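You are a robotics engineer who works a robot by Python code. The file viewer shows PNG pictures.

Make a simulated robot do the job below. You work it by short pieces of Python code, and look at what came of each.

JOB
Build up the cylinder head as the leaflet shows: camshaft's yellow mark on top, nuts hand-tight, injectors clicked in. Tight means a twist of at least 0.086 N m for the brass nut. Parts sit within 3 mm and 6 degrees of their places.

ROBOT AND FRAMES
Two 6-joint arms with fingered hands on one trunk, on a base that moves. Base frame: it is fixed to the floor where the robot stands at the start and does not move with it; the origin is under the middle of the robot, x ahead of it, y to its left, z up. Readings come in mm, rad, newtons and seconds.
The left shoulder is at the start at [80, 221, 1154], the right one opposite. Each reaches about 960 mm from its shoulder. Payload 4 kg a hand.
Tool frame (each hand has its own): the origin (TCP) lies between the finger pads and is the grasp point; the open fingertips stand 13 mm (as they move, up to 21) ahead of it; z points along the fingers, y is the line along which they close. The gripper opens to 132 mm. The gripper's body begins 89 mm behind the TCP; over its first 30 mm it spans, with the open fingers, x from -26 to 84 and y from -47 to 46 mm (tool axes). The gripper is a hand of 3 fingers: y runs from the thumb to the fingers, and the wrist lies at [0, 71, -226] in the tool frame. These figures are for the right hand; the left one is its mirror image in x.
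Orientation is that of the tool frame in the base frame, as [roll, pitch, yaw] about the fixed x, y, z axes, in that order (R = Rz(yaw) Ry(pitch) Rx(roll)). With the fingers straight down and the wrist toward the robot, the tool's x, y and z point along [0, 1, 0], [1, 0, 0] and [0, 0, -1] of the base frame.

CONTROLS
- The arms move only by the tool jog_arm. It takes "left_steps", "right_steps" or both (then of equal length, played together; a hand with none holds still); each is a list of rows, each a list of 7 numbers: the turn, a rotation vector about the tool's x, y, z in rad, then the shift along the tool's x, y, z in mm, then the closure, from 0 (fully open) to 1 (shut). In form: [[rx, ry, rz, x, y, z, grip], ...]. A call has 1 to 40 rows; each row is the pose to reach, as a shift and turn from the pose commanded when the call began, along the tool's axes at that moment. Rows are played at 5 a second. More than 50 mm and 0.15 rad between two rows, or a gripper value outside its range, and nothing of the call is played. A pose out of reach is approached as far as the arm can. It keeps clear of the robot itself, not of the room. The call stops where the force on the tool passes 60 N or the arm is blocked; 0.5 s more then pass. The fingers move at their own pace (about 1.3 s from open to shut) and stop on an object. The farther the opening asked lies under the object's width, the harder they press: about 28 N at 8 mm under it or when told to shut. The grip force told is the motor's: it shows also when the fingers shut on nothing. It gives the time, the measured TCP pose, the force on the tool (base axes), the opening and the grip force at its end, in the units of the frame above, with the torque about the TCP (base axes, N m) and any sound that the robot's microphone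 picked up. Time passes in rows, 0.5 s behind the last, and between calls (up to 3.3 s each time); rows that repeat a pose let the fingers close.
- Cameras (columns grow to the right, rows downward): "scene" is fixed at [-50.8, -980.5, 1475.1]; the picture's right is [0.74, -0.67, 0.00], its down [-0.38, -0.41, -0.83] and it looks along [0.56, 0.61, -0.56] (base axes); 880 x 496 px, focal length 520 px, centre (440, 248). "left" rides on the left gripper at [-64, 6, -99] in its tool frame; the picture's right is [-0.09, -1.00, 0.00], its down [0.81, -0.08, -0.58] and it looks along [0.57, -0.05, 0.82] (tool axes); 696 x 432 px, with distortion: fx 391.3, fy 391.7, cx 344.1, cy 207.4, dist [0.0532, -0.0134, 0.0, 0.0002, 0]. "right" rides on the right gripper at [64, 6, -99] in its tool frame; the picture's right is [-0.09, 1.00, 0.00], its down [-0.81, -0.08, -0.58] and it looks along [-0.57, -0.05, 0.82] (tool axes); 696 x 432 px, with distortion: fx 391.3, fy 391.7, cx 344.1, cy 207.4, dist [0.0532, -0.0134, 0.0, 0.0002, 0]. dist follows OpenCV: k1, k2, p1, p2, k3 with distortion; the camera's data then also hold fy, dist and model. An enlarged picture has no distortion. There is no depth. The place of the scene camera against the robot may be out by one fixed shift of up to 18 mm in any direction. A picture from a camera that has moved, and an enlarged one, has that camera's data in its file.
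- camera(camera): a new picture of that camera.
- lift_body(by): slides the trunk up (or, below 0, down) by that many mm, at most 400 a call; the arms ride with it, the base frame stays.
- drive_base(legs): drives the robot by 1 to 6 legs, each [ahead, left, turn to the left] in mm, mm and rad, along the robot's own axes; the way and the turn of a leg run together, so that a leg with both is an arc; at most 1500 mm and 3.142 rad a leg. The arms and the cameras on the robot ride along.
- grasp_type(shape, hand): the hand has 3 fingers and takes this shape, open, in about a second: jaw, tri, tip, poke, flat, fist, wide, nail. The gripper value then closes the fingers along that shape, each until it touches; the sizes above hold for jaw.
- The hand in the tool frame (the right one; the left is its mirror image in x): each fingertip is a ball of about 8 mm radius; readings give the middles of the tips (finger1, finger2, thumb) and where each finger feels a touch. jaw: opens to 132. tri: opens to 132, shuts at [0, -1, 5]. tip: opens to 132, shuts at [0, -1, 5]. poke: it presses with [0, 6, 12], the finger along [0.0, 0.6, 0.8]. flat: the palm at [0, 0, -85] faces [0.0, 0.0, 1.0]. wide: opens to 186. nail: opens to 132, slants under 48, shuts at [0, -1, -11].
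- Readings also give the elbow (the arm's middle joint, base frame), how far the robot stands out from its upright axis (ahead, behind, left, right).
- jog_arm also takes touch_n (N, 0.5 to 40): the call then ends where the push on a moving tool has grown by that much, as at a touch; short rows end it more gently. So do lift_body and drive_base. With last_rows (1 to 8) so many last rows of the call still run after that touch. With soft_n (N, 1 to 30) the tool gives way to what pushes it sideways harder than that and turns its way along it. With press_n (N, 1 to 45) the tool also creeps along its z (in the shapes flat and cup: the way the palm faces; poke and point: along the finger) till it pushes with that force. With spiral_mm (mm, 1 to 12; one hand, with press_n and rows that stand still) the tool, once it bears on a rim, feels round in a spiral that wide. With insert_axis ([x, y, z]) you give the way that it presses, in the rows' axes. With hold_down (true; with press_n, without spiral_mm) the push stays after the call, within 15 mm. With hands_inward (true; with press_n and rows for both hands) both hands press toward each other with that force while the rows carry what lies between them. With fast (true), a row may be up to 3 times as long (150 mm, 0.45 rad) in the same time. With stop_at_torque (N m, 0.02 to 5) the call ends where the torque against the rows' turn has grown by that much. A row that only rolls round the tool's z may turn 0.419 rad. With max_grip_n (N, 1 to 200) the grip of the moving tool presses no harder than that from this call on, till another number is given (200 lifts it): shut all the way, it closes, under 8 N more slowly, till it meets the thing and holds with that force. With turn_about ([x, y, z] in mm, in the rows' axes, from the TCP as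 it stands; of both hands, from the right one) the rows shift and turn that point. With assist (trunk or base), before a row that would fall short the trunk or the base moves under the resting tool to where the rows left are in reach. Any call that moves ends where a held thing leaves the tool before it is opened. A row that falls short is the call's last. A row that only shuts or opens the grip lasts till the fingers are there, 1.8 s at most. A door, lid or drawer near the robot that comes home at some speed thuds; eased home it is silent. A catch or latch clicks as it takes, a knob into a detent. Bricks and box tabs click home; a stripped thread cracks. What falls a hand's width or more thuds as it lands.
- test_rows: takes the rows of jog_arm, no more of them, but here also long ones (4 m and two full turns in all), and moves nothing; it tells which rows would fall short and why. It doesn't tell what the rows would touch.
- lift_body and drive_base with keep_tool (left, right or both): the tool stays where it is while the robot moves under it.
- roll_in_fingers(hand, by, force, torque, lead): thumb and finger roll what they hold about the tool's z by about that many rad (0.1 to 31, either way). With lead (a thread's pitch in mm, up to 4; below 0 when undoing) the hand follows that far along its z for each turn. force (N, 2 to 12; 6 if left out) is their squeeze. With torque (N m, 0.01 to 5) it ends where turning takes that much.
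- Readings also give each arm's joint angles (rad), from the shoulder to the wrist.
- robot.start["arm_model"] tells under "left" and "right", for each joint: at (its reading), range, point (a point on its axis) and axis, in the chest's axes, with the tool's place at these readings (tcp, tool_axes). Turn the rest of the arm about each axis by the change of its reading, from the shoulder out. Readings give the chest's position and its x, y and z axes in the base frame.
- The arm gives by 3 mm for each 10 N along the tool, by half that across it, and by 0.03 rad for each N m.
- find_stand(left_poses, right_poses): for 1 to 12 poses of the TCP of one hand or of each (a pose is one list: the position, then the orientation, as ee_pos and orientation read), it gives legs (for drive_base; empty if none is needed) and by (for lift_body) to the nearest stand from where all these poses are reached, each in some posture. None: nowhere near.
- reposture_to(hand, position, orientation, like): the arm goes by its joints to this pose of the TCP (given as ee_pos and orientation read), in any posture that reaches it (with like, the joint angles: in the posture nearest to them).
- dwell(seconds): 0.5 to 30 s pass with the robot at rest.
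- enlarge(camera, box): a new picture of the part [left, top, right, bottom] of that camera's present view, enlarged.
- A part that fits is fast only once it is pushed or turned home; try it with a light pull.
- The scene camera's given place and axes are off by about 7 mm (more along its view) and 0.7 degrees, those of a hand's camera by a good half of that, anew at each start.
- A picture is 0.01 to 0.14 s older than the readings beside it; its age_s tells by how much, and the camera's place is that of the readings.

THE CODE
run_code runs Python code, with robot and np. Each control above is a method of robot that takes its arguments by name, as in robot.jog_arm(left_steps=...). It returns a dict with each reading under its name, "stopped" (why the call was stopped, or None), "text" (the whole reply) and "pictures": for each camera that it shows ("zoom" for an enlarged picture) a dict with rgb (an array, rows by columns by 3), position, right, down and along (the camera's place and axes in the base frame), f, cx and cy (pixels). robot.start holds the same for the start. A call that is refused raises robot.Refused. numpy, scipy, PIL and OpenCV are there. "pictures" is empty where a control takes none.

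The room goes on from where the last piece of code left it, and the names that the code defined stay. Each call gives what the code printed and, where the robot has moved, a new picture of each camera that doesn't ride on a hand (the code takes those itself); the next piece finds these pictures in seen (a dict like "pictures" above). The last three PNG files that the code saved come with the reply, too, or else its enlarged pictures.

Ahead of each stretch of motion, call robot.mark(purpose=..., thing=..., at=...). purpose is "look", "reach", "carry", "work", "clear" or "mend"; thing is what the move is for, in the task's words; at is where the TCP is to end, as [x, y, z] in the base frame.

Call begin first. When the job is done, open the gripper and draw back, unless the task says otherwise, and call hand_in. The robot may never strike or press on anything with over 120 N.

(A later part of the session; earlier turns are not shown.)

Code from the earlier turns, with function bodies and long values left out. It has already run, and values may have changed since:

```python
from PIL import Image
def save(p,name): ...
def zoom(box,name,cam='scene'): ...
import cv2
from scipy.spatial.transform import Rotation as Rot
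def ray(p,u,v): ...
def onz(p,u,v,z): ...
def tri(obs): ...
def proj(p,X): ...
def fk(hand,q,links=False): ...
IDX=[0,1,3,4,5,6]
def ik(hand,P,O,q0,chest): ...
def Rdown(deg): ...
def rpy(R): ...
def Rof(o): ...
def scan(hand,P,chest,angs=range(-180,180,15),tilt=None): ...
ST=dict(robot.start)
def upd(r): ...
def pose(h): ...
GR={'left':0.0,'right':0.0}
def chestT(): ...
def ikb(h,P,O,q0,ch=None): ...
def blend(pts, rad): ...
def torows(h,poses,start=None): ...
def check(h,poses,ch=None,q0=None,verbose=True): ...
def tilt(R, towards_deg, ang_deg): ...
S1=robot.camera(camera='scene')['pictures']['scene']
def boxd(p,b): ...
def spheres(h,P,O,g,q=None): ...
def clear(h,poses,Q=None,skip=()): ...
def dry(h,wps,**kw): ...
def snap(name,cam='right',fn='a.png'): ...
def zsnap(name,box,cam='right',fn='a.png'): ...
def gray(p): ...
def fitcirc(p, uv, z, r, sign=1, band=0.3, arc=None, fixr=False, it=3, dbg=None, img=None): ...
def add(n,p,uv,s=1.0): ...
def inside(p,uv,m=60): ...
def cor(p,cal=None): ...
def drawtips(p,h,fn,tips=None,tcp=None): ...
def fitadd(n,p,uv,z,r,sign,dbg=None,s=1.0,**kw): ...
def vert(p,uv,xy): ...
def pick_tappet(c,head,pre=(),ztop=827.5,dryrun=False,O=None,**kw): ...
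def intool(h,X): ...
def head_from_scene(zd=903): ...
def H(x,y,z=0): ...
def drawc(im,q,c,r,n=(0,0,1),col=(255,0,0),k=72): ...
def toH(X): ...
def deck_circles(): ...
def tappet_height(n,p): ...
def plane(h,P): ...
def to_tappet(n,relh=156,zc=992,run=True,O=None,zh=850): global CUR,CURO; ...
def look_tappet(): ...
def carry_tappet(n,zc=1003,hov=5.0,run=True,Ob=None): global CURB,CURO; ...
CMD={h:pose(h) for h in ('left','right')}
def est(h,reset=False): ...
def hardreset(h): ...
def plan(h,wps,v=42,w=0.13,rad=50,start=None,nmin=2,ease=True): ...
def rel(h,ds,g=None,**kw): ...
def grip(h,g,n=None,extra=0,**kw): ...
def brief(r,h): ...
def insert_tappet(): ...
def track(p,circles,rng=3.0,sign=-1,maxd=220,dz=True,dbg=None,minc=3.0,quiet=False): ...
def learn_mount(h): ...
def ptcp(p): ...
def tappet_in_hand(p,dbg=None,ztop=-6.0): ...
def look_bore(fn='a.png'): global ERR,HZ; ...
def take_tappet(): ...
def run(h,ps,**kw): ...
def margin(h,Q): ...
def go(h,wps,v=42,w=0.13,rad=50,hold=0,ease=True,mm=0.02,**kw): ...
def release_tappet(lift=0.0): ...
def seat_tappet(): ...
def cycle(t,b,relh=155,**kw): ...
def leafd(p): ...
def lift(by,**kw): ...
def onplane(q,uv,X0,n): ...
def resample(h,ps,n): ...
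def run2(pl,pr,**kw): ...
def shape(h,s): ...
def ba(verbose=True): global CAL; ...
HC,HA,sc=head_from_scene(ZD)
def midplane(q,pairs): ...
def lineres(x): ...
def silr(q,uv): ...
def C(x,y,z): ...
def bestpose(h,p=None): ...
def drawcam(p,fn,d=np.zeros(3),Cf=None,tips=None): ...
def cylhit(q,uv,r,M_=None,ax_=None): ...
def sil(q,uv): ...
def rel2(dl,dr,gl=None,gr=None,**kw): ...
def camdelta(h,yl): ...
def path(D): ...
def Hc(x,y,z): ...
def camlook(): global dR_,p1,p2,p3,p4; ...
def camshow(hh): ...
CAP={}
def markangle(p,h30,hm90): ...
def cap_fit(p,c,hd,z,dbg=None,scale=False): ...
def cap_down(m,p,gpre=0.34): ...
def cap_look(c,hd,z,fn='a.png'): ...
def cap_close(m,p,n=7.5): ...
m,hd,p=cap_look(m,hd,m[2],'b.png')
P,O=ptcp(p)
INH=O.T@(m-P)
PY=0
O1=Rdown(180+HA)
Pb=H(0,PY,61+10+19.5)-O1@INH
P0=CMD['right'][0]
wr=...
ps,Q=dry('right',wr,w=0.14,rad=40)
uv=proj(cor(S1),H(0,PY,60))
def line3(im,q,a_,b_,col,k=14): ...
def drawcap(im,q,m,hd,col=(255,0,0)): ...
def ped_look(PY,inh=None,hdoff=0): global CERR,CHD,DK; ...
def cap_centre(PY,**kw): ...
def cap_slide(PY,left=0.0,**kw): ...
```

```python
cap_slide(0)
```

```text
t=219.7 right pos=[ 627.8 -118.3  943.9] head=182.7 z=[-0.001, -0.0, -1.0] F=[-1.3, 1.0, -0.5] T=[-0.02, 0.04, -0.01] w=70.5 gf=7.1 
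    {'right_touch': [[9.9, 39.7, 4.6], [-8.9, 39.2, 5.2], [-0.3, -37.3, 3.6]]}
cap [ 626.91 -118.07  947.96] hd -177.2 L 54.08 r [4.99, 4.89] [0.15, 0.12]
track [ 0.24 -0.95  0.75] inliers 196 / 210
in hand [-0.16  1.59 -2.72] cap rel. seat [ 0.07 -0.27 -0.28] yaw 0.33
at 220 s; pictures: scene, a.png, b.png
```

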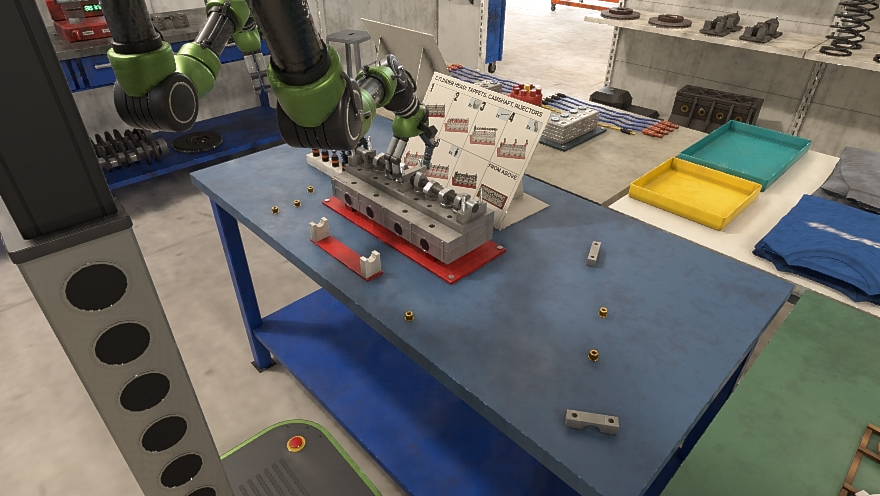

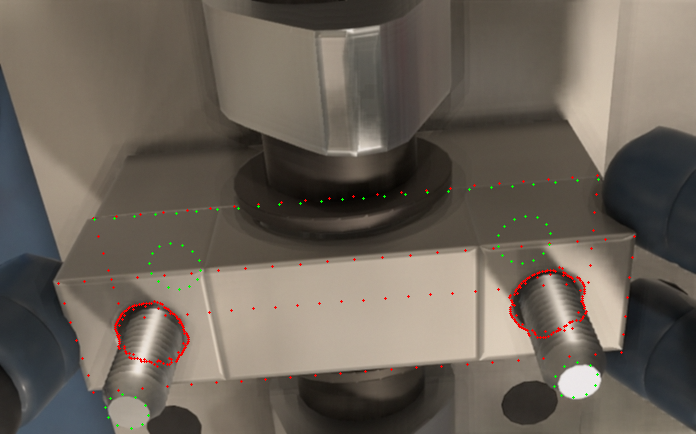

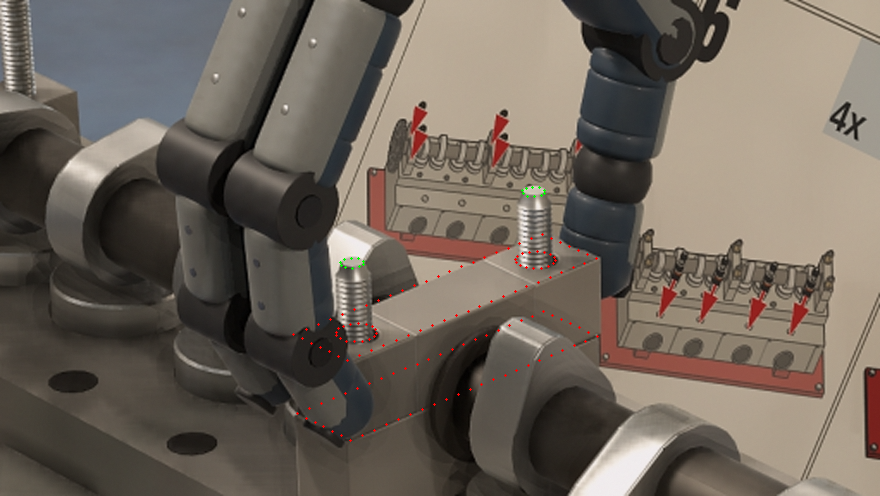

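```python
def roll_y(R,deg): return R@Rot.from_rotvec([0,np.radians(deg),0]).as_matrix()
c,A=chestT(); c3,h3=CAP['c3']; print(c)
for dz in (-130,-150):
  ch=(c+[0,0,dz],A)
  for tl in (-10,-6,0,6,10):
    out=[]
    for P,hd in (([c3[0],c3[1],817],h3+180),([c3[0],c3[1],850],h3+180),(H(0,192,42),182.5),(H(0,192,95),182.5)):
        q,e=ikb('right',P,roll_y(Rdown(hd),tl),[0,0.3,0,1.5,-0.3,-1.4,-2.7],ch); out.append((q[IDX][2:].round(2).tolist(),round(e,1)))
    print(dz,tl,roll_y(Rdown(182.5),tl)[:,2],out)
```

```text
[  80.9 -223.3 1555.2]
-130 -10 [-0.01  0.17 -0.98] [([1.72, 0.06, -0.95, -3.0], 12.5), ([1.82, 0.07, -1.05, -3.0], 11.7), ([0.98, -0.45, -1.12, -2.16], 0.0), ([1.11, -0.42, -1.25, -2.22], 0.0)]
-130 -6 [-0.    0.1  -0.99] [([1.72, 0.0, -0.96, -3.0], 7.3), ([1.82, 0.0, -1.05, -3.0], 7.2), ([0.9, -0.5, -1.14, -2.16], 0.0), ([1.04, -0.47, -1.27, -2.23], 0.0)]
-130 0 [ 0.  0. -1.] [([1.72, -0.09, -0.97, -3.0], 0.0), ([1.81, -0.09, -1.07, -3.0], 0.8), ([0.75, -0.57, -1.17, -2.14], 0.0), ([0.91, -0.54, -1.3, -2.23], 0.0)]
-130 6 [ 0.   -0.1  -0.99] [([1.7, -0.24, -0.99, -2.94], 0.0), ([1.8, -0.22, -1.08, -2.96], 0.0), ([0.52, -0.65, -1.15, -2.1], 0.0), ([0.75, -0.61, -1.31, -2.22], 0.0)]
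-130 10 [ 0.01 -0.17 -0.98] [([1.69, -0.33, -1.01, -2.9], 0.0), ([1.78, -0.31, -1.1, -2.93], 0.0), ([0.21, -0.73, -1.08, -2.01], 2.5), ([0.6, -0.66, -1.3, -2.2], 0.0)]
-150 -10 [-0.01  0.17 -0.98] [([1.78, 0.06, -1.01, -3.0], 12.0), ([1.87, 0.07, -1.1, -3.0], 11.1), ([1.03, -0.44, -1.17, -2.18], 0.0), ([1.15, -0.42, -1.29, -2.24], 0.0)]
-150 -6 [-0.    0.1  -0.99] [([1.78, 0.0, -1.01, -3.0], 7.3), ([1.87, 0.0, -1.11, -3.0], 7.2), ([0.96, -0.49, -1.2, -2.18], 0.0), ([1.08, -0.46, -1.32, -2.25], 0.0)]
-150 0 [ 0.  0. -1.] [([1.78, -0.09, -1.03, -3.0], 0.3), ([1.86, -0.1, -1.12, -3.0], 1.6), ([0.82, -0.56, -1.22, -2.18], 0.0), ([0.96, -0.53, -1.34, -2.26], 0.0)]
-150 6 [ 0.   -0.1  -0.99] [([1.76, -0.23, -1.05, -2.95], 0.0), ([1.85, -0.22, -1.14, -2.97], 0.0), ([0.63, -0.63, -1.22, -2.15], 0.0), ([0.81, -0.6, -1.36, -2.25], 0.0)]
-150 10 [ 0.01 -0.17 -0.98] [([1.75, -0.32, -1.06, -2.92], 0.0), ([1.84, -0.3, -1.15, -2.95], 0.0), ([0.4, -0.69, -1.18, -2.1], 0.0), ([0.67, -0.65, -1.35, -2.24], 0.0)]
at 220 s; pictures: none, as the robot has not moved
```

```python
robot.mark(purpose='clear',thing='middle bearing cap',at=[628,-118,1000])
O3=roll_y(Rdown(h3+180),6); P0,O0=CMD['right']
Ph=np.array([c3[0],c3[1],812.3+30+150])-O3@np.array([0.3,1.0,5])
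ps=[(P0,O0,0.33)]; GR['right']=0.33
wr=[((P0[0],P0[1],1005),None,0.3),((590,-400,1005),Rdown(160),0.28),(Ph,O3,0.28)]
ps+=plan('right',wr,rad=60); e,Q=check('right',ps); print(clear('right',ps[3:],Q[3:]),margin('right',Q))
if e<1 and margin('right',Q).min()>0.03:
    run('right',ps[:1])
    robot.mark(purpose='reach',thing='bearing cap',at=(Ph-[0,0,180]).round().tolist())
    run('right',ps[1:]); lift(-150)
    p=zsnap('k1a',[200,50,480,225],fn=None); dbg=p['rgb'].copy(); m,hd=cap_fit(p,c3,h3,819.6,dbg,True); Image.fromarray(dbg).save('a.png')
    P,O=ptcp(p); print(O.T@(m-P), np.degrees(np.arctan2(O[1,1],O[0,1])),ST['right_joint angles'])
```

```text
right rows 20 ikerr 0.0 qmin [-0.67 -0.14  1.16 -0.47 -1.24 -2.97] qmax [ 0.74  0.38  1.96 -0.22 -0.99 -2.36] low elbow [ 158. -445. 1178.]
{'ped2': (37, 'fing', 0), 'ped3': (26, 'thumb', 3), 'cam': (40, 'thumb', 2)} [1.13 1.01 0.61 2.39 0.77 0.03]
t=220.8 right pos=[ 627.9 -118.4  944. ] head=182.9 z=[0.001, -0.001, -1.0] F=[-0.26, 0.17, 0.01] T=[0.01, 0.01, 0.01] w=87.7 gf=0.1 
t=225.8 right pos=[ 457.1 -759.2  994.7] head=127.6 z=[-0.081, -0.062, -0.995] F=[-0.5, 0.7, -0.3] T=[0.04, 0.02, -0.02] w=93.4 gf=0.0 
t=228.2 left pos=[468.9 280.3 935.3] head=255.2 z=[0.123, 0.068, -0.99] F=[0.2, -0.2, 0.3] T=[0.01, -0.01, 0.0] w=32.0 gf=0.1 
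t=228.2 right pos=[ 456.4 -760.4  845.8] head=127.6 z=[-0.081, -0.062, -0.995] F=[0.5, -0.5, 1.0] T=[0.03, 0.0, -0.02] w=93.4 gf=0.1 
cap [ 455.32 -758.79  819.52] hd -52.5 L 53.97 r [4.52, 4.51] [0.02, 0.05]
[-1.53  2.2  27.13] 127.60277078093142 [0.74, -0.042, 0.0, 1.847, -0.213, -1.131, -2.972]
at 228 s; pictures: scene, a.png
```

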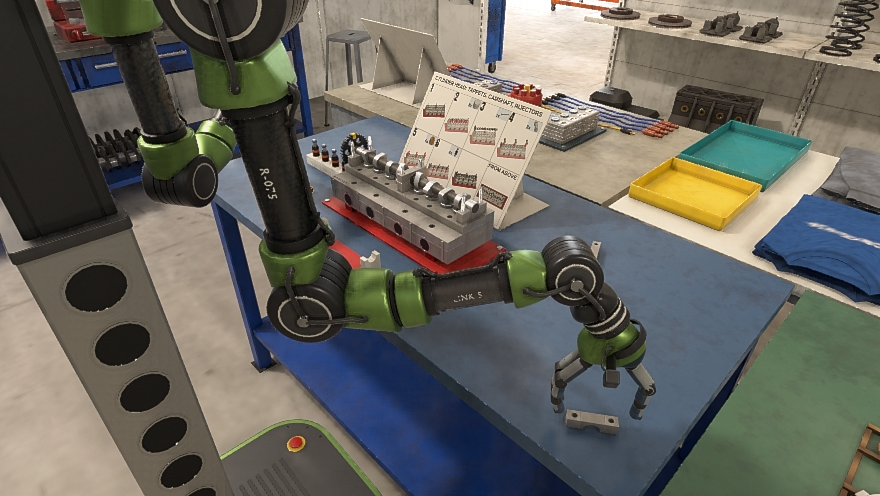

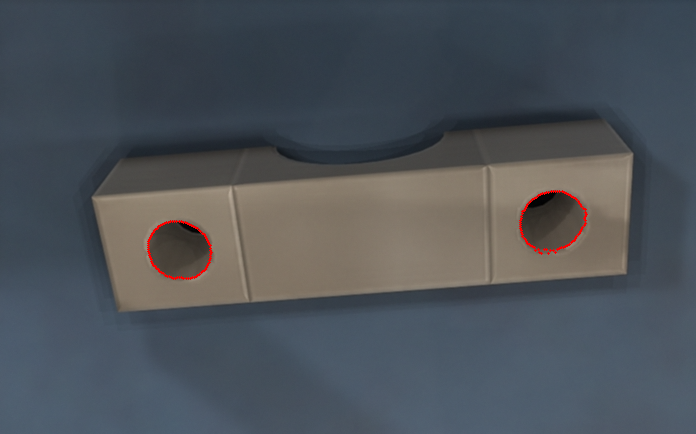

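```python
CAPT=np.array([0.2,1.0,5])+O.T@np.array([0,0,7.0]); print(CAPT)
cap_down(m,p); m,hd,p=cap_look(m,hd,m[2])
r=cap_close(m,p); m,hd,p=cap_look(m,hd,m[2],'b.png')
```

```text
[ 0.9   0.99 -1.96]
t=229.5 right pos=[ 456.7 -760.8  818. ] head=127.5 z=[-0.082, -0.06, -0.995] F=[-0.5, -0.1, 0.1] T=[0.03, 0.02, -0.02] w=86.5 gf=0.0 
cap [ 454.72 -759.24  819.86] hd -52.6 L 54.18 r [4.54, 4.51] [0.03, 0.07]
in tool [ 0.85  2.13 -1.05] hand hd 127.5
corr [-0.73  0.88 -0.92]
t=231.3 right pos=[ 456.2 -760.7  817.5] head=127.5 z=[-0.082, -0.06, -0.995] F=[-0.22, -0.04, -0.06] T=[0.03, 0.05, -0.01] w=71.0 gf=7.6 
    {'right_touch': [[8.7, 39.6, 5.3], [-8.5, 40.2, 5.7], [0.1, -35.6, 3.5]]}
[[12.1, 44.8, 5.3], [-12.3, 44.7, 4.9], [0.0, -43.3, 4.2]]
cap [ 454.   -758.26  819.35] hd -52.7 L 53.74 r [4.5, 4.49] [0.03, 0.08]
in tool [ 0.54  2.02 -1.77] hand hd 127.5
at 231 s; pictures: scene, a.png, b.png
```

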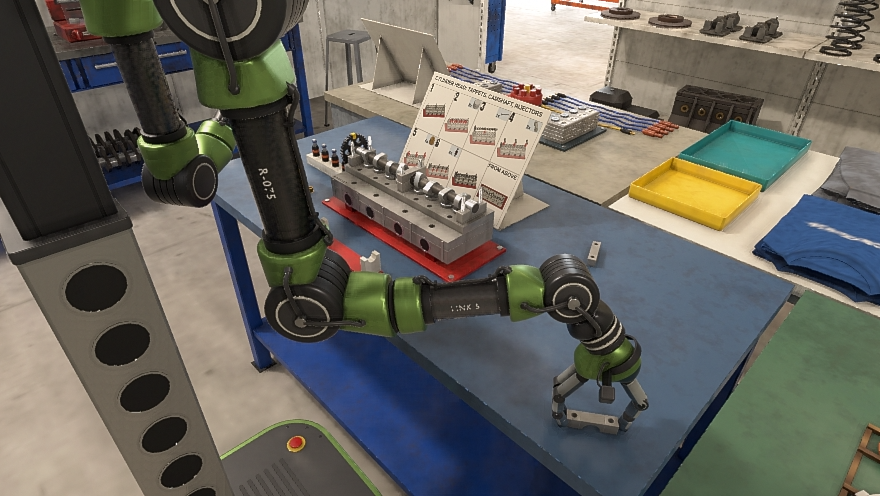

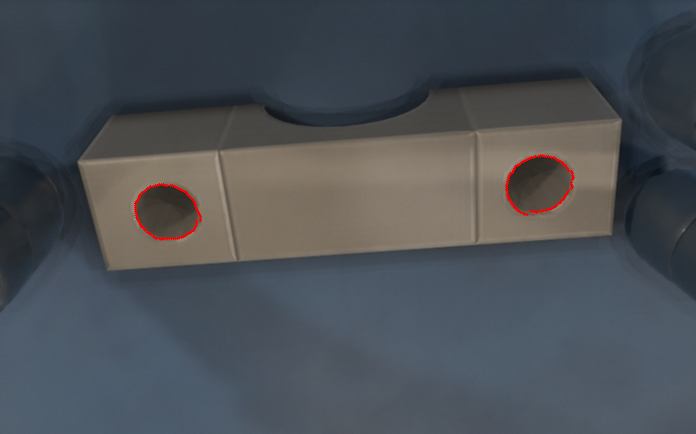

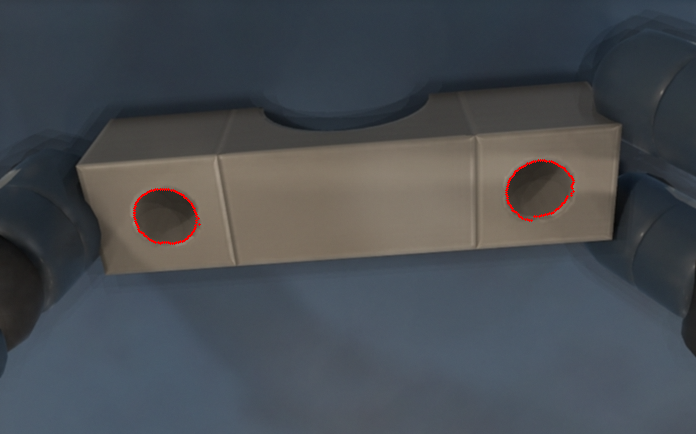

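```python
P,O=ptcp(p); INH=O.T@(m-P); PY=192
def yawed(O,deg): return Rot.from_rotvec([0,0,np.radians(deg)]).as_matrix()@O
Oc=CMD['right'][1]; turn=(HA-hd)%180; print(turn); O1=yawed(Oc,turn); Pb=H(0,PY,61+10+19.5)-O1@INH; P0=CMD['right'][0]
wr=[(P0+[0,3,35],None,None),((P0[0]+35,P0[1]+90,905),yawed(Oc,4),None),((610,-380,1012),yawed(Oc,34),None),((622,-100,1015),yawed(Oc,turn-3),None),((Pb[0],Pb[1]-5,1015),O1,None),(Pb,O1,None)]
ps,Q=dry('right',wr,w=0.14,rad=40); print(margin('right',Q))
robot.mark(purpose='carry',thing='bearing cap onto the sprocket-end studs',at=(Pb-[0,0,46]).round().tolist())
go('right',wr,w=0.14,rad=40)
def ped_look(PY,inh=None,hdoff=0):
    global CERR,CHD,DK
    p=zsnap('tmp',[175,0,515,240],fn=None); p2=zsnap('tmp2',[200,200,520,400],fn=None)
    P,O=ptcp(p); hh=np.degrees(np.arctan2(O[1,1],O[0,1]))+hdoff; c=P+O@(INH if inh is None else inh); dbg=p['rgb'].copy()
    m,hd=cap_fit(p,c,hh,c[2],dbg,True); DK=track([p,p2],deck_circles(),maxd=290,rng=3,dbg=dbg)
    if DK is None: DK=np.zeros(3)
    CERR=m-H(0,PY,25+19.5)-DK; CHD=(hd-HA+90)%180-90
    print('in hand',O.T@(m-P),'cap rel. seat',CERR,'yaw',round(CHD,2))
    q=cor(p); drawcap(dbg,q,m,hd)
    for s in (1,-1): drawc(dbg,q,H(27*s,PY,25)+DK,4,col=(0,255,0),k=14); drawc(dbg,q,H(27*s,PY,61)+DK,2.6,col=(0,255,0),k=10)
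    line3(dbg,q,H(-37.5,PY-9,25)+DK,H(37.5,PY-9,25)+DK,(0,255,0),25)
    Image.fromarray(dbg).save('a.png')
    uv=proj(cor(S1),H(0,PY,55)); ps_=zsnap('sM',[uv[0]-37,uv[1]-24,uv[0]+37,uv[1]+24],'scene',None); im=ps_['rgb'].copy(); drawcap(im,cor(ps_),m-DK,hd)
    for s in (1,-1): drawc(im,cor(ps_),H(27*s,PY,61),2.6,col=(0,255,0),k=10)
    Image.fromarray(im).save('b.png')
ped_look(PY)
```

```text
55.16544339278561
right rows 24 ikerr 0.0 qmin [-0.94 -0.07  0.76 -0.6  -1.69 -2.96] qmax [ 0.73  0.93  2.14 -0.22 -1.11 -2.24] low elbow [ 169. -452. 1027.]
{'table': (22, 'fing', 0), 'ped1': (12, 'fing', 23), 'ped2': (34, 'fing', 17), 'ped3': (31, 'fing', 12), 'cam': (24, 'fing', 23), 'spr': (12, 'fing', 23)}
[0.93 1.08 0.42 2.26 0.32 0.04]
t=237.3 right pos=[623.   77.2 988. ] head=182.6 z=[0.007, -0.107, -0.994] F=[-0.4, 0.0, -0.4] T=[0.01, -0.01, -0.02] w=71.0 gf=7.9 
    {'right_touch': [[9.0, 38.9, 4.7], [-8.6, 38.2, 4.9], [-0.2, -36.5, 3.0]]}
cap [620.37  77.1  990.29] hd -178.0 L 53.94 r [4.75, 4.5] [0.09, 0.05]
track [-0.47 -0.29 -0.21] inliers 58 / 64
in hand [ 0.25  1.61 -1.68] cap rel. seat [ 2.6   2.43 43.02] yaw -0.47
at 237 s; pictures: scene, a.png, b.png
```

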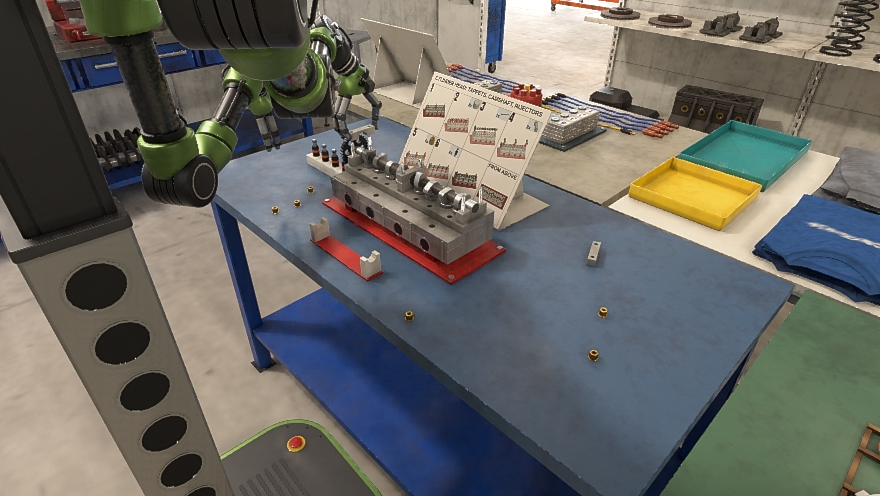

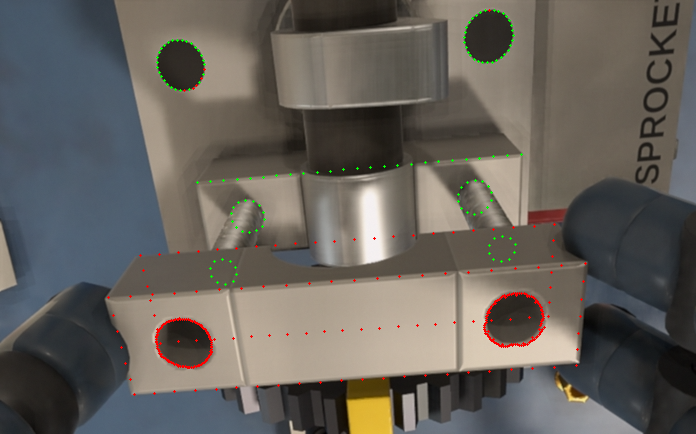

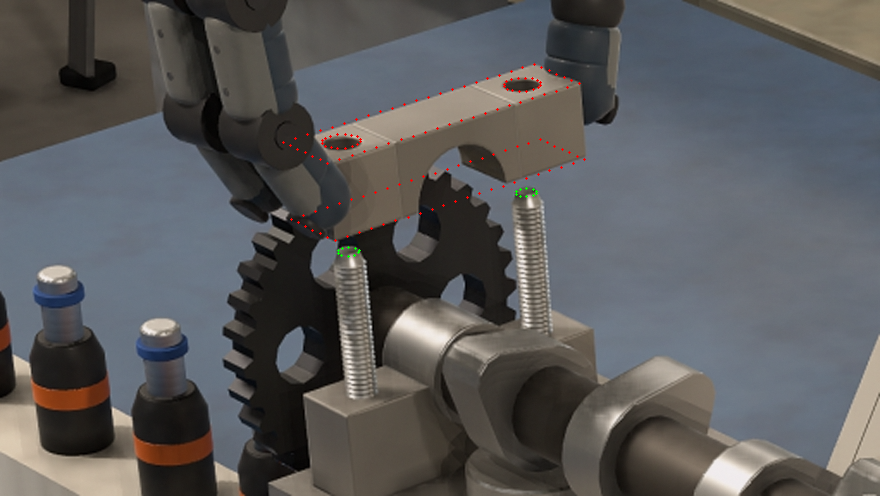

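```python
def cap_centre(PY,gain=0.75,**kw):
    e=-CERR*[1,1,0]*gain; dz=CERR[2]-38.5; P,O=CMD['right']; O2=Rot.from_rotvec([0,0,-np.radians(CHD)*0.8]).as_matrix()@O
    run('right',[(P+e*0.6+[0,0,-dz*0.3],O2,1.0),(P+e+[0,0,-dz*0.7],O2,1.0),(P+e+[0,0,-dz],O2,1.0)]); ped_look(PY,**kw)
cap_centre(PY)
if np.linalg.norm(CERR[:2])<2.5: cap_slide(PY)
```

```text
t=238.1 right pos=[618.8  74.5 985.1] head=183.0 z=[0.005, -0.107, -0.994] F=[0.1, -0.5, -0.4] T=[0.02, -0.03, -0.03] w=71.0 gf=7.5 
    {'right_touch': [[9.5, 39.4, 5.7], [-9.4, 38.9, 5.3], [0.1, -37.2, 3.9]]}
cap [618.15  74.03 987.32] hd -177.4 L 53.93 r [4.74, 4.5] [0.09, 0.04]
track [ 0.18 -1.37 -0.11] inliers 64 / 64
in hand [ 0.24  1.61 -1.66] cap rel. seat [-0.27  0.43 39.94] yaw 0.06
t=240.8 right pos=[620.8  75.7 944.5] head=183.0 z=[0.005, -0.107, -0.994] F=[-1.0, -0.2, -1.1] T=[-0.02, 0.02, 0.01] w=70.7 gf=7.7 
    {'right_touch': [[8.8, 38.9, 4.6], [-9.2, 39.2, 6.2], [0.6, -36.4, 4.2]]}
cap [618.9   75.23 945.54] hd -177.5 L 53.9 r [4.89, 4.77] [0.16, 0.2]
track [ 0.35  0.04 -1.33] inliers 64 / 64
in hand [ 0.27  1.7  -1.61] cap rel. seat [ 0.31  0.22 -0.62] yaw 0.01
at 241 s; pictures: scene, a.png, b.png
```

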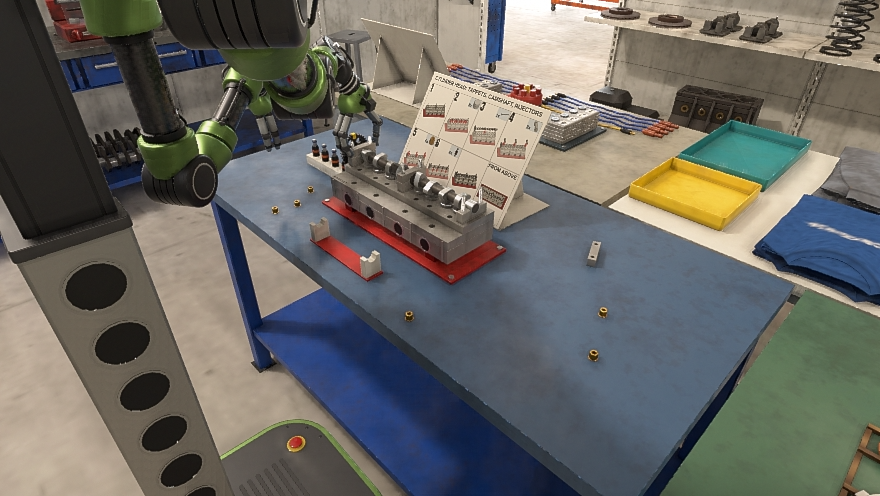

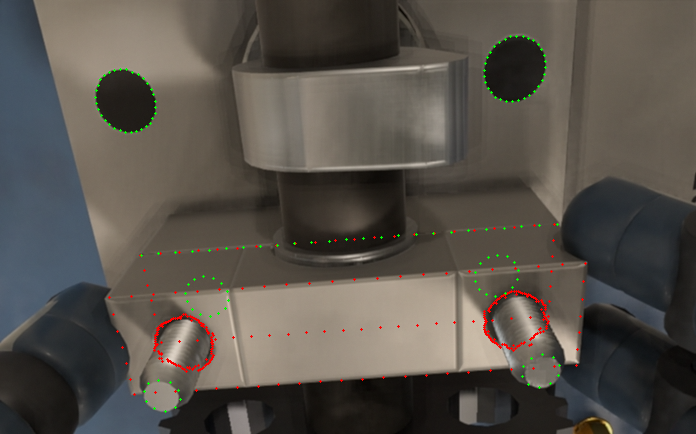

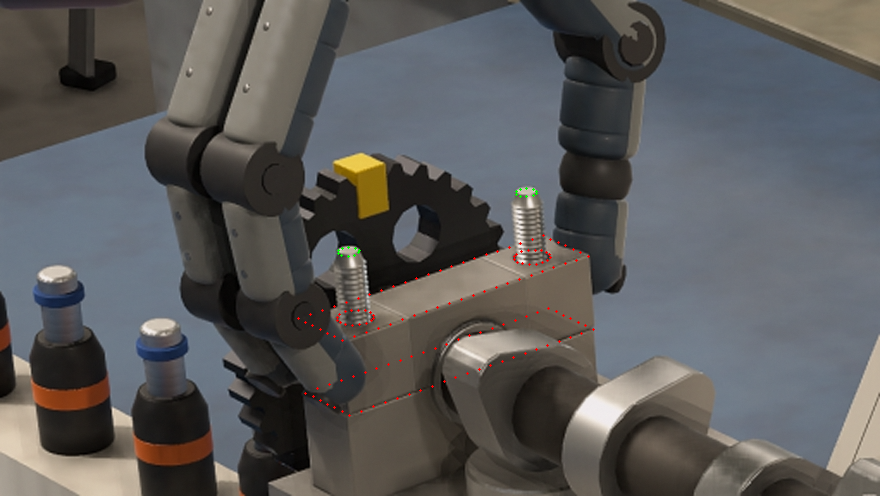

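```python
c,A=chestT(); c1,h1=CAP['c1']; e1=np.array([np.cos(np.radians(h1)),np.sin(np.radians(h1)),0]); G1=c1-22*e1
print(c)
for tl in (0,8,12):
    O=tilt(Rdown(h1+90),h1,tl); Ob=tilt(Rdown(92.5),2.5,tl)
    for zc in (1330,1360,1405):
        print('pick',tl,zc,[(q[IDX].round(2).tolist(),round(e,1)) for q,e in [ikb('right',[G1[0],G1[1],z],O,[0,1,0,0.8,-0.5,-1.4,-2.2],(np.r_[c[:2],zc],A)) for z in (817,)]])
    for zc in (1405,1450,1490,1520):
        print('place',tl,zc,[(q[IDX].round(2).tolist(),round(e,1)) for q,e in [ikb('right',H(-22,-192,z),Ob,[0,0.3,0,1.5,-0.7,-1.8,-1.4],(np.r_[c[:2],zc],A)) for z in (100,)]])
```

```text
[  80.6 -223.  1405.5]
pick 0 1330 [([0.01, 0.77, 0.78, -0.65, -1.27, -1.91], 0.0)]
pick 0 1360 [([0.01, 0.8, 0.63, -0.68, -1.18, -1.83], 0.0)]
pick 0 1405 [([0.01, 0.94, 0.21, -0.78, -0.96, -1.61], 4.0)]
place 0 1405 [([-0.42, 0.31, 1.81, -0.82, -2.01, -1.69], 50.2)]
place 0 1450 [([-0.41, 0.3, 1.71, -0.77, -2.01, -1.6], 32.4)]
place 0 1490 [([-0.42, 0.31, 1.6, -0.74, -2.01, -1.51], 15.5)]
place 0 1520 [([-0.42, 0.32, 1.51, -0.72, -2.01, -1.45], 2.0)]
pick 8 1330 [([0.03, 0.65, 0.99, -0.59, -1.23, -1.9], 0.0)]
pick 8 1360 [([0.03, 0.66, 0.88, -0.61, -1.15, -1.84], 0.0)]
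pick 8 1405 [([0.03, 0.71, 0.65, -0.67, -1.01, -1.72], 0.0)]
place 8 1405 [([-0.44, 0.27, 1.88, -0.84, -2.01, -1.6], 32.9)]
place 8 1450 [([-0.44, 0.26, 1.78, -0.8, -2.01, -1.51], 15.8)]
place 8 1490 [([-0.45, 0.26, 1.68, -0.77, -2.01, -1.43], 0.0)]
place 8 1520 [([-0.45, 0.24, 1.61, -0.75, -1.95, -1.36], 0.0)]
pick 12 1330 [([0.04, 0.6, 1.07, -0.56, -1.2, -1.89], 0.0)]
pick 12 1360 [([0.04, 0.61, 0.97, -0.58, -1.12, -1.84], 0.0)]
pick 12 1405 [([0.04, 0.64, 0.77, -0.64, -0.99, -1.73], 0.0)]
place 12 1405 [([-0.46, 0.25, 1.91, -0.85, -2.01, -1.56], 24.0)]
place 12 1450 [([-0.46, 0.24, 1.81, -0.81, -2.01, -1.47], 7.4)]
place 12 1490 [([-0.46, 0.22, 1.72, -0.78, -1.97, -1.38], 0.0)]
place 12 1520 [([-0.46, 0.21, 1.66, -0.76, -1.91, -1.32], 0.0)]
at 241 s; pictures: none, as the robot has not moved
```

```python
robot.mark(purpose='clear',thing='sprocket-end bearing cap',at=[620,75,1000])
O3=tilt(Rdown(h1+90),h1,8); P0,O0=CMD['right']
Ph=np.array([G1[0],G1[1],812+30])-O3@np.array([0.2,0.5,5])
ps=[(P0,O0,0.34)]; GR['right']=0.34
wr=[((P0[0],P0[1]-2,1005),None,0.34),((650,-150,1010),Rdown(170),0.5),((715,-380,1000),Rdown(135),0.62),(Ph+[0,0,35],O3,0.68),(Ph,O3,0.68)]
ps+=plan('right',wr,rad=45); e,Q=check('right',ps); print(clear('right',ps[3:],Q[3:]),margin('right',Q))
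def cap_look2(c,hd,z,fn='a.png'):
    p=zsnap('tmp',[220,60,460,330],fn=None); dbg=p['rgb'].copy(); m,h_=cap_fit(p,c,hd,z,dbg,True); drawcap(dbg,cor(p),m,h_); Image.fromarray(dbg).save(fn)
    P,O=ptcp(p); print('in tool',O.T@(m-P),'hand hd',round(np.degrees(np.arctan2(O[1,1],O[0,1])),1)); return m,h_,p
if e<1 and margin('right',Q).min()>0.03:
    run('right',ps[:1])
    robot.mark(purpose='reach',thing='bearing cap',at=(Ph-[0,0,30]).round().tolist())
    run('right',ps[1:]); m,hd,p=cap_look2(c1,h1,819.6)
```

```text
right rows 21 ikerr 0.0 qmin [-0.94  0.45  0.62 -0.63 -1.65 -2.47] qmax [ 0.03  0.93  1.68 -0.49 -1.11 -1.81] low elbow [ 341. -371. 1084.]
{'table': (32, 'fing', 17), 'ped1': (33, 'fing', 0), 'ped2': (29, 'fing', 4), 'ped3': (22, 'fing', 9), 'cam': (37, 'fing', 9)} [0.93 1.23 0.58 2.23 0.36 0.54]
t=241.9 right pos=[620.7  75.8 944.6] head=183.0 z=[0.005, -0.107, -0.994] F=[-0.15, 0.18, 0.06] T=[0.01, 0.0, 0.01] w=87.4 gf=0.1 
t=246.6 right pos=[ 819.2 -507.4  848. ] head=115.6 z=[0.123, 0.054, -0.991] F=[-0.1, 0.3, 0.8] T=[-0.02, -0.01, -0.03] w=41.2 gf=0.1 
cap [ 840.26 -497.67  819.59] hd 25.8 L 54.0 r [4.38, 4.51] [0.1, 0.05]
in tool [-18.73  -0.06  31.28] hand hd 115.6
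at 247 s; pictures: scene, a.png
```

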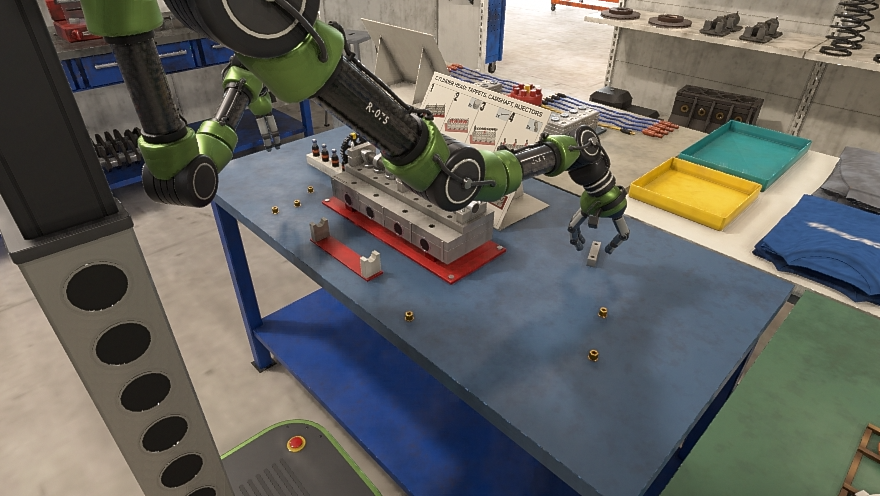

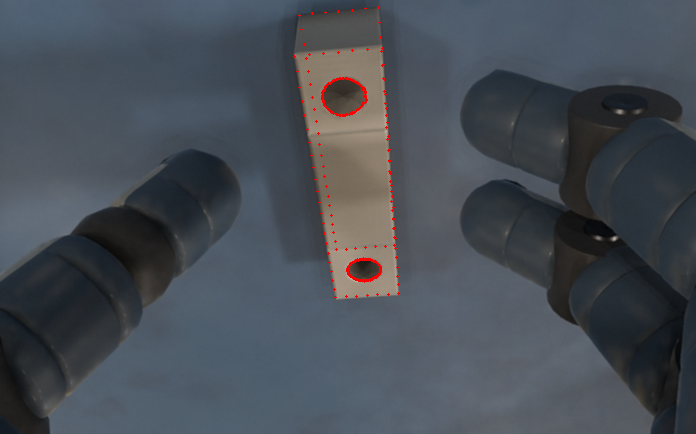

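```python
P,O=ptcp(p); e1=np.array([np.cos(np.radians(hd)),np.sin(np.radians(hd)),0])
D=(m-21.5*e1-[0,0,7.3])-O@np.array([0.2,0.8,5])-P; Pc,Oc=CMD['right']; P1=Pc+D
ps=plan('right',[(Pc+D*[1,1,0.35],Oc,0.7),(P1,Oc,0.75)],v=11,rad=8); ps+=[(P1,Oc,0.75),(P1,Oc,1.0)]
r=run('right',ps,max_grip_n=7.5); print(ST['right_fingertips'])
m,hd,p=cap_look2(m,hd,m[2],'c.png')
t=r.get('right_touch'); ok=t is not None and all(x is not None for x in t)
P,O=ptcp(p); INH=O.T@(m-P); PY=-192
if ok:
    Oc=CMD['right'][1]; turn=HA-hd; O1=yawed(Oc,turn); Pb=H(0,PY,61+10+19.5)-O1@INH
    robot.mark(purpose='carry',thing='bearing cap onto the right-hand studs',at=(Pb-[0,0,38]).round().tolist())
    lift(118); P0=CMD['right'][0]
    wr=[((700,-410,995),yawed(Oc,turn*0.4),None),((Pb[0]+3,Pb[1]-25,1005),yawed(Oc,turn*0.95),None),(Pb,O1,None)]
    ps,Q=dry('right',wr,rad=30); print(margin('right',Q),Pb)
```

```text
t=249.9 right pos=[ 819.2 -509.1  816.8] head=115.7 z=[0.124, 0.057, -0.991] F=[-0.09, -0.17, 0.2] T=[-0.04, 0.0, 0.04] w=16.0 gf=7.7 
    {'right_touch': [[12.1, 9.1, 4.5], [-11.9, 8.4, 4.8], [-0.1, -9.5, 3.1]]}
[[12.2, 15.1, 5.3], [-11.4, 14.6, 5.3], [-0.1, -16.1, 2.9]]
cap [ 841.85 -499.37  819.62] hd 25.6 L 54.02 r [4.32, 4.46] [0.14, 0.09]
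in tool [-22.49   0.06  -0.2 ] hand hd 115.6
t=252.0 left pos=[ 469.4  279.4 1051.5] head=255.3 z=[0.116, 0.068, -0.991] F=[-0.1, 0.2, 0.6] T=[0.01, -0.01, 0.01] w=32.0 gf=0.0 
    {'right_touch': [[10.1, 9.5, 4.9], [-12.2, 8.9, 4.6], [0.2, -9.2, 3.7]]}
t=252.0 right pos=[ 820.1 -508.5  933.1] head=115.7 z=[0.124, 0.057, -0.991] F=[-0.4, -0.5, 0.6] T=[0.03, 0.01, 0.0] w=15.6 gf=7.3 
    {'right_touch': [[10.1, 9.5, 4.9], [-12.2, 8.9, 4.6], [0.2, -9.2, 3.7]]}
right rows 9 ikerr 0.0 qmin [-0.45  0.23  0.81 -0.74 -1.92 -1.76] qmax [ 0.01  0.64  1.63 -0.65 -1.1  -1.33] low elbow [ 271. -394. 1165.]
{'ped3': (9, 'fing', 8), 'cam': (23, 'fing', 8)}
[1.42 1.38 0.78 2.12 0.09 1.25] [ 612.73 -309.68  990.17]
at 252 s; pictures: scene, c.png
```

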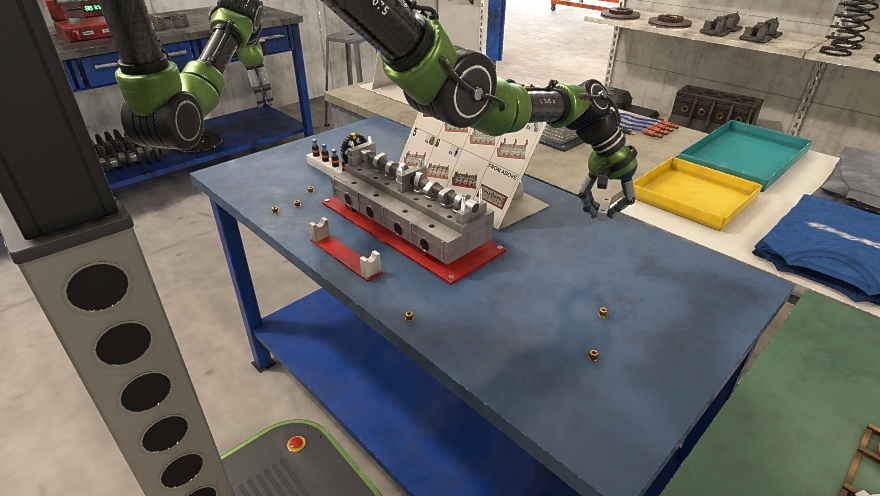

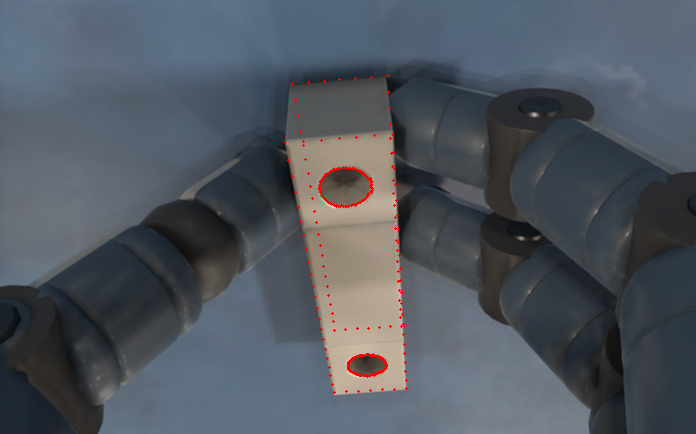

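```python
go('right',wr,rad=30)
def ped_look2(PY):
    global CERR,CHD,DK
    p=zsnap('tmp',[220,0,500,320],fn=None); p2=zsnap('tmp2',[300,0,560,165],fn=None)
    P,O=ptcp(p); hh=np.degrees(np.arctan2(O[1,1],O[0,1]))-90; c=P+O@INH; dbg=p['rgb'].copy(); d2=p2['rgb'].copy()
    m,hd=cap_fit(p,c,hh,c[2],dbg,True); DK=track([p2],deck_circles()+[(H(-68,-140,-18),7.2)],maxd=290,rng=3,dbg=d2,dz=False)
    if DK is None: DK=np.zeros(3)
    CERR=m-H(0,PY,25+19.5)-DK; CHD=(hd-HA+90)%180-90
    print('in hand',O.T@(m-P),'cap rel. seat',CERR,'yaw',round(CHD,2))
    for im,pp in ((dbg,p),(d2,p2)):
        q=cor(pp); drawcap(im,q,m,hd)
        for s in (1,-1): drawc(im,q,H(27*s,PY,25)+DK,4,col=(0,255,0),k=14); drawc(im,q,H(27*s,PY,61)+DK,2.6,col=(0,255,0),k=10)
        line3(im,q,H(-37.5,PY-9,25)+DK,H(-37.5,PY+9,25)+DK,(0,255,0),10)
    Image.fromarray(dbg).save('a.png'); Image.fromarray(d2).save('c.png')
    uv=proj(cor(S1),H(0,PY,55)); ps_=zsnap('sM',[uv[0]-40,uv[1]-26,uv[0]+40,uv[1]+26],'scene',None); im=ps_['rgb'].copy(); drawcap(im,cor(ps_),m-DK,hd)
    for s in (1,-1): drawc(im,cor(ps_),H(27*s,PY,61),2.6,col=(0,255,0),k=10)
    Image.fromarray(im).save('b.png')
ped_look2(PY)
```

```text
t=254.9 right pos=[ 613.5 -309.4  992. ] head=92.4 z=[0.135, 0.011, -0.991] F=[-0.5, 0.1, -0.9] T=[0.03, 0.0, -0.02] w=15.5 gf=7.9 
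    {'right_touch': [[12.5, 9.4, 4.4], [-11.5, 8.1, 5.3], [0.0, -9.0, 4.6]]}
cap [ 635.79 -308.97  994.45] hd 1.6 L 53.54 r [5.82, 4.41] [0.26, 0.06]
track [-0.23 -0.42 -0.  ] inliers 52 / 54
in hand [-23.45  -0.16   0.68] cap rel. seat [ 1.08  0.12 46.96] yaw -0.9
at 255 s; pictures: scene, a.png, c.png, b.png
```

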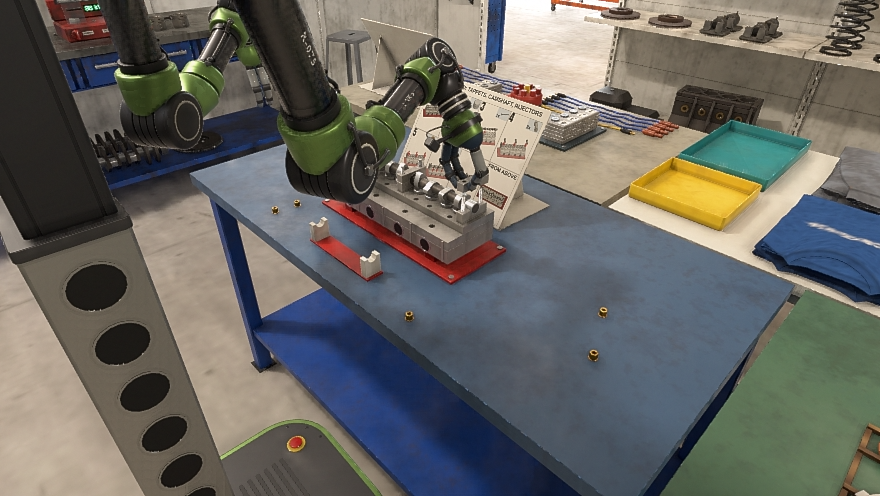

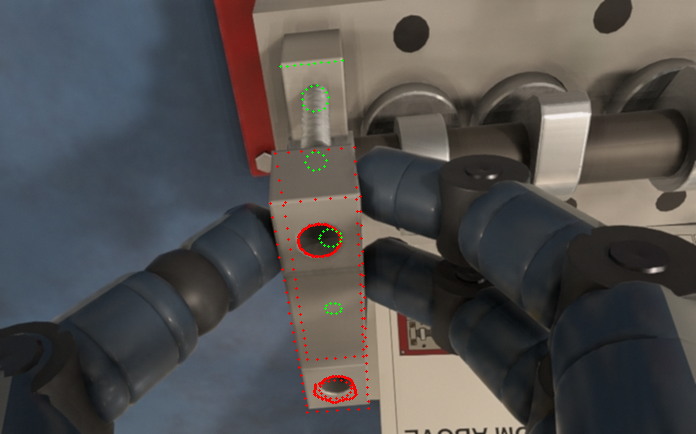

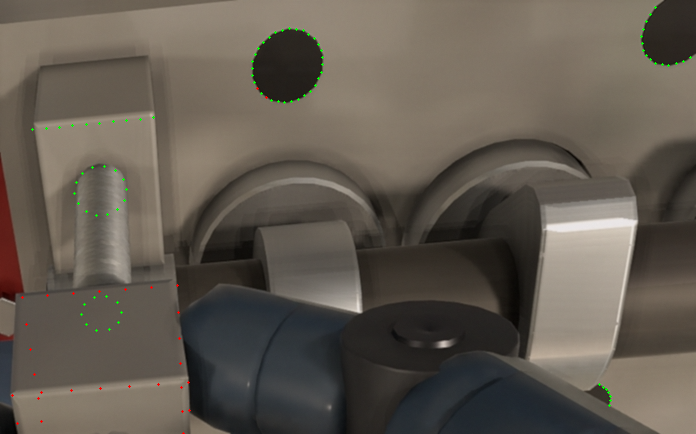

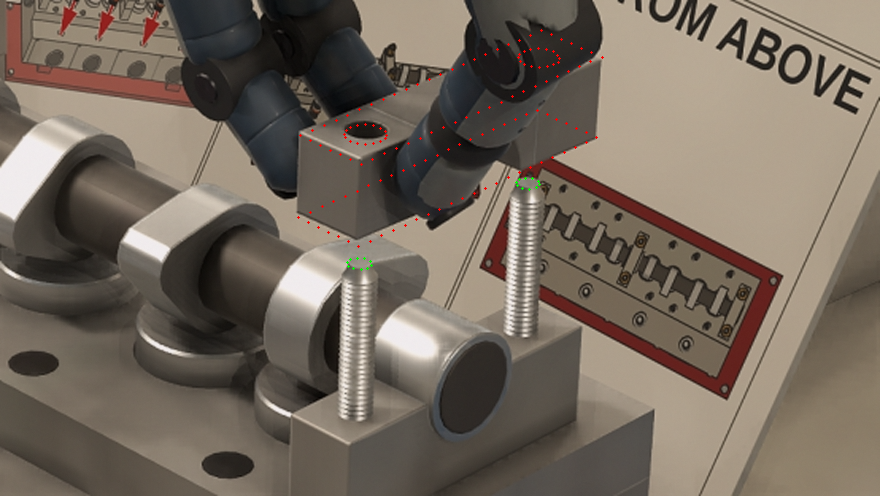

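```python
_cap_fit=cap_fit
def cap_fit_fixed(p,c,hd,z,dbg=None,scale=False): return np.array(c),hd
cap_fit=cap_fit_fixed
ped_look2(PY)
e=-CERR*[1,1,0]*0.6; tot=CERR[2]-9
zs=[3,7,10,12,14.5]+list(np.linspace(18,tot,6))
r=rel('right',[e+[0,0,-z] for z in zs],touch_n=4); ped_look2(PY)
cap_fit=_cap_fit
```

```text
track [-0.23 -0.42 -0.  ] inliers 52 / 54
in hand [-22.49   0.06  -0.2 ] cap rel. seat [-0.    0.29 47.71] yaw -0.14
t=257.5 right pos=[ 612.1 -310.3  953. ] head=92.5 z=[0.136, 0.013, -0.991] F=[0.0, 2.1, -0.1] T=[0.03, -0.01, 0.0] w=15.6 gf=7.4 
    {'right_touch': [[11.6, 8.4, 5.0], [-12.2, 9.6, 4.2], [-0.2, -8.9, 3.4]]}
track [ 0.9  -0.27 -0.  ] inliers 31 / 32
in hand [-22.49   0.06  -0.2 ] cap rel. seat [ 0.27 -0.31  8.72] yaw 0.04
at 257 s; pictures: scene, a.png, c.png, b.png
```

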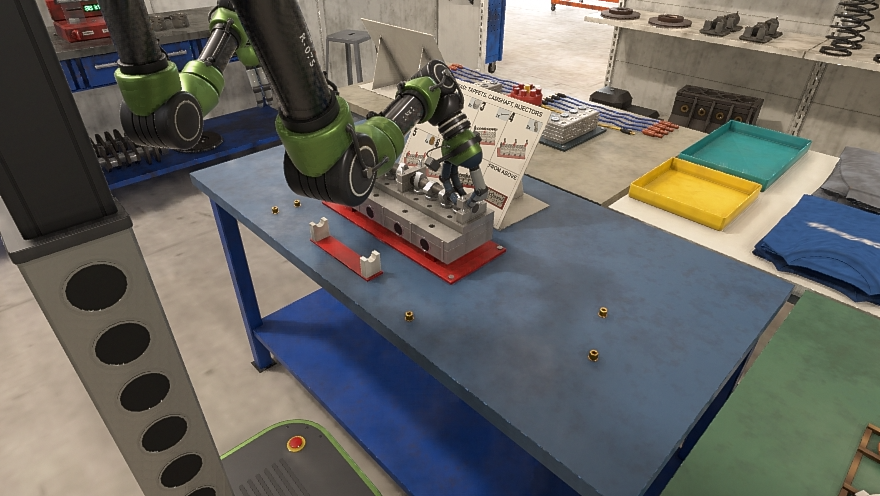

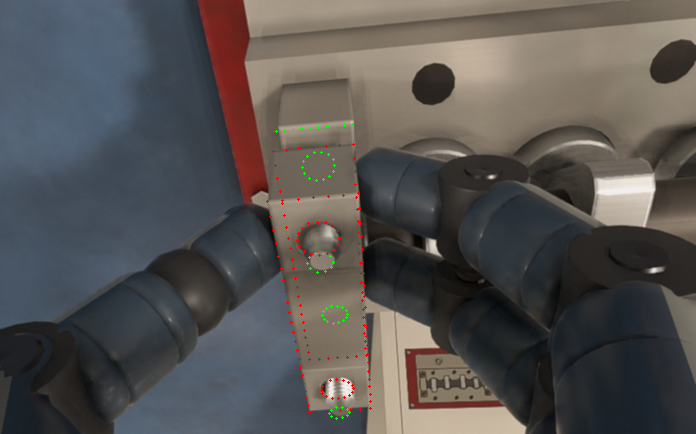

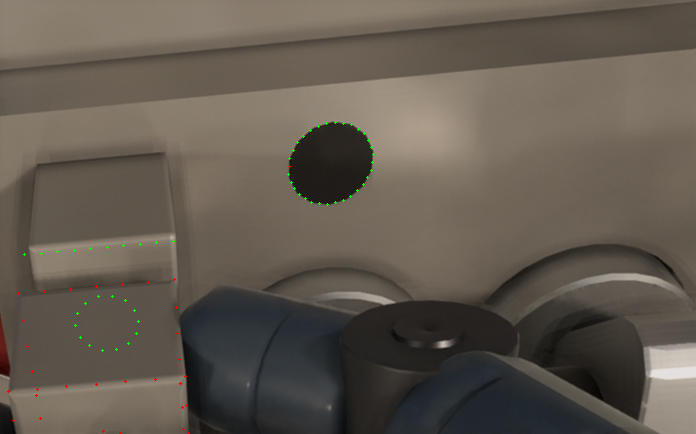

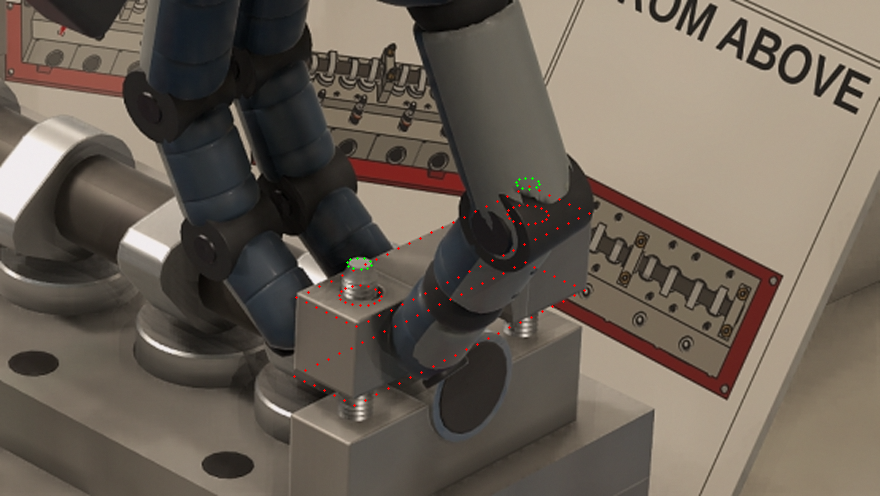

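```python
r=grip('right',0.83)
uv=proj(cor(S1),H(0,PY,45)); ps_=zsnap('sM',[uv[0]-40,uv[1]-26,uv[0]+40,uv[1]+26],'scene',None); im=ps_['rgb'].copy(); drawcap(im,cor(ps_),H(0,PY,44.5),HA); Image.fromarray(im).save('b.png')
sN2=zsnap('sN2',[570,295,640,372],'scene','a.png'); sN3=zsnap('sN3',[375,295,445,335],'scene','c.png')
```

```text
t=258.4 right pos=[ 611.5 -311.4  953.3] head=92.5 z=[0.138, 0.01, -0.99] F=[0.07, 0.83, 0.12] T=[-0.02, 0.0, -0.02] w=19.2 gf=0.1 
[[12.3, 18.3, 5.8], [-11.6, 17.2, 6.6], [0.6, -18.9, 4.8]]
at 258 s; pictures: scene, b.png, a.png, c.png
```

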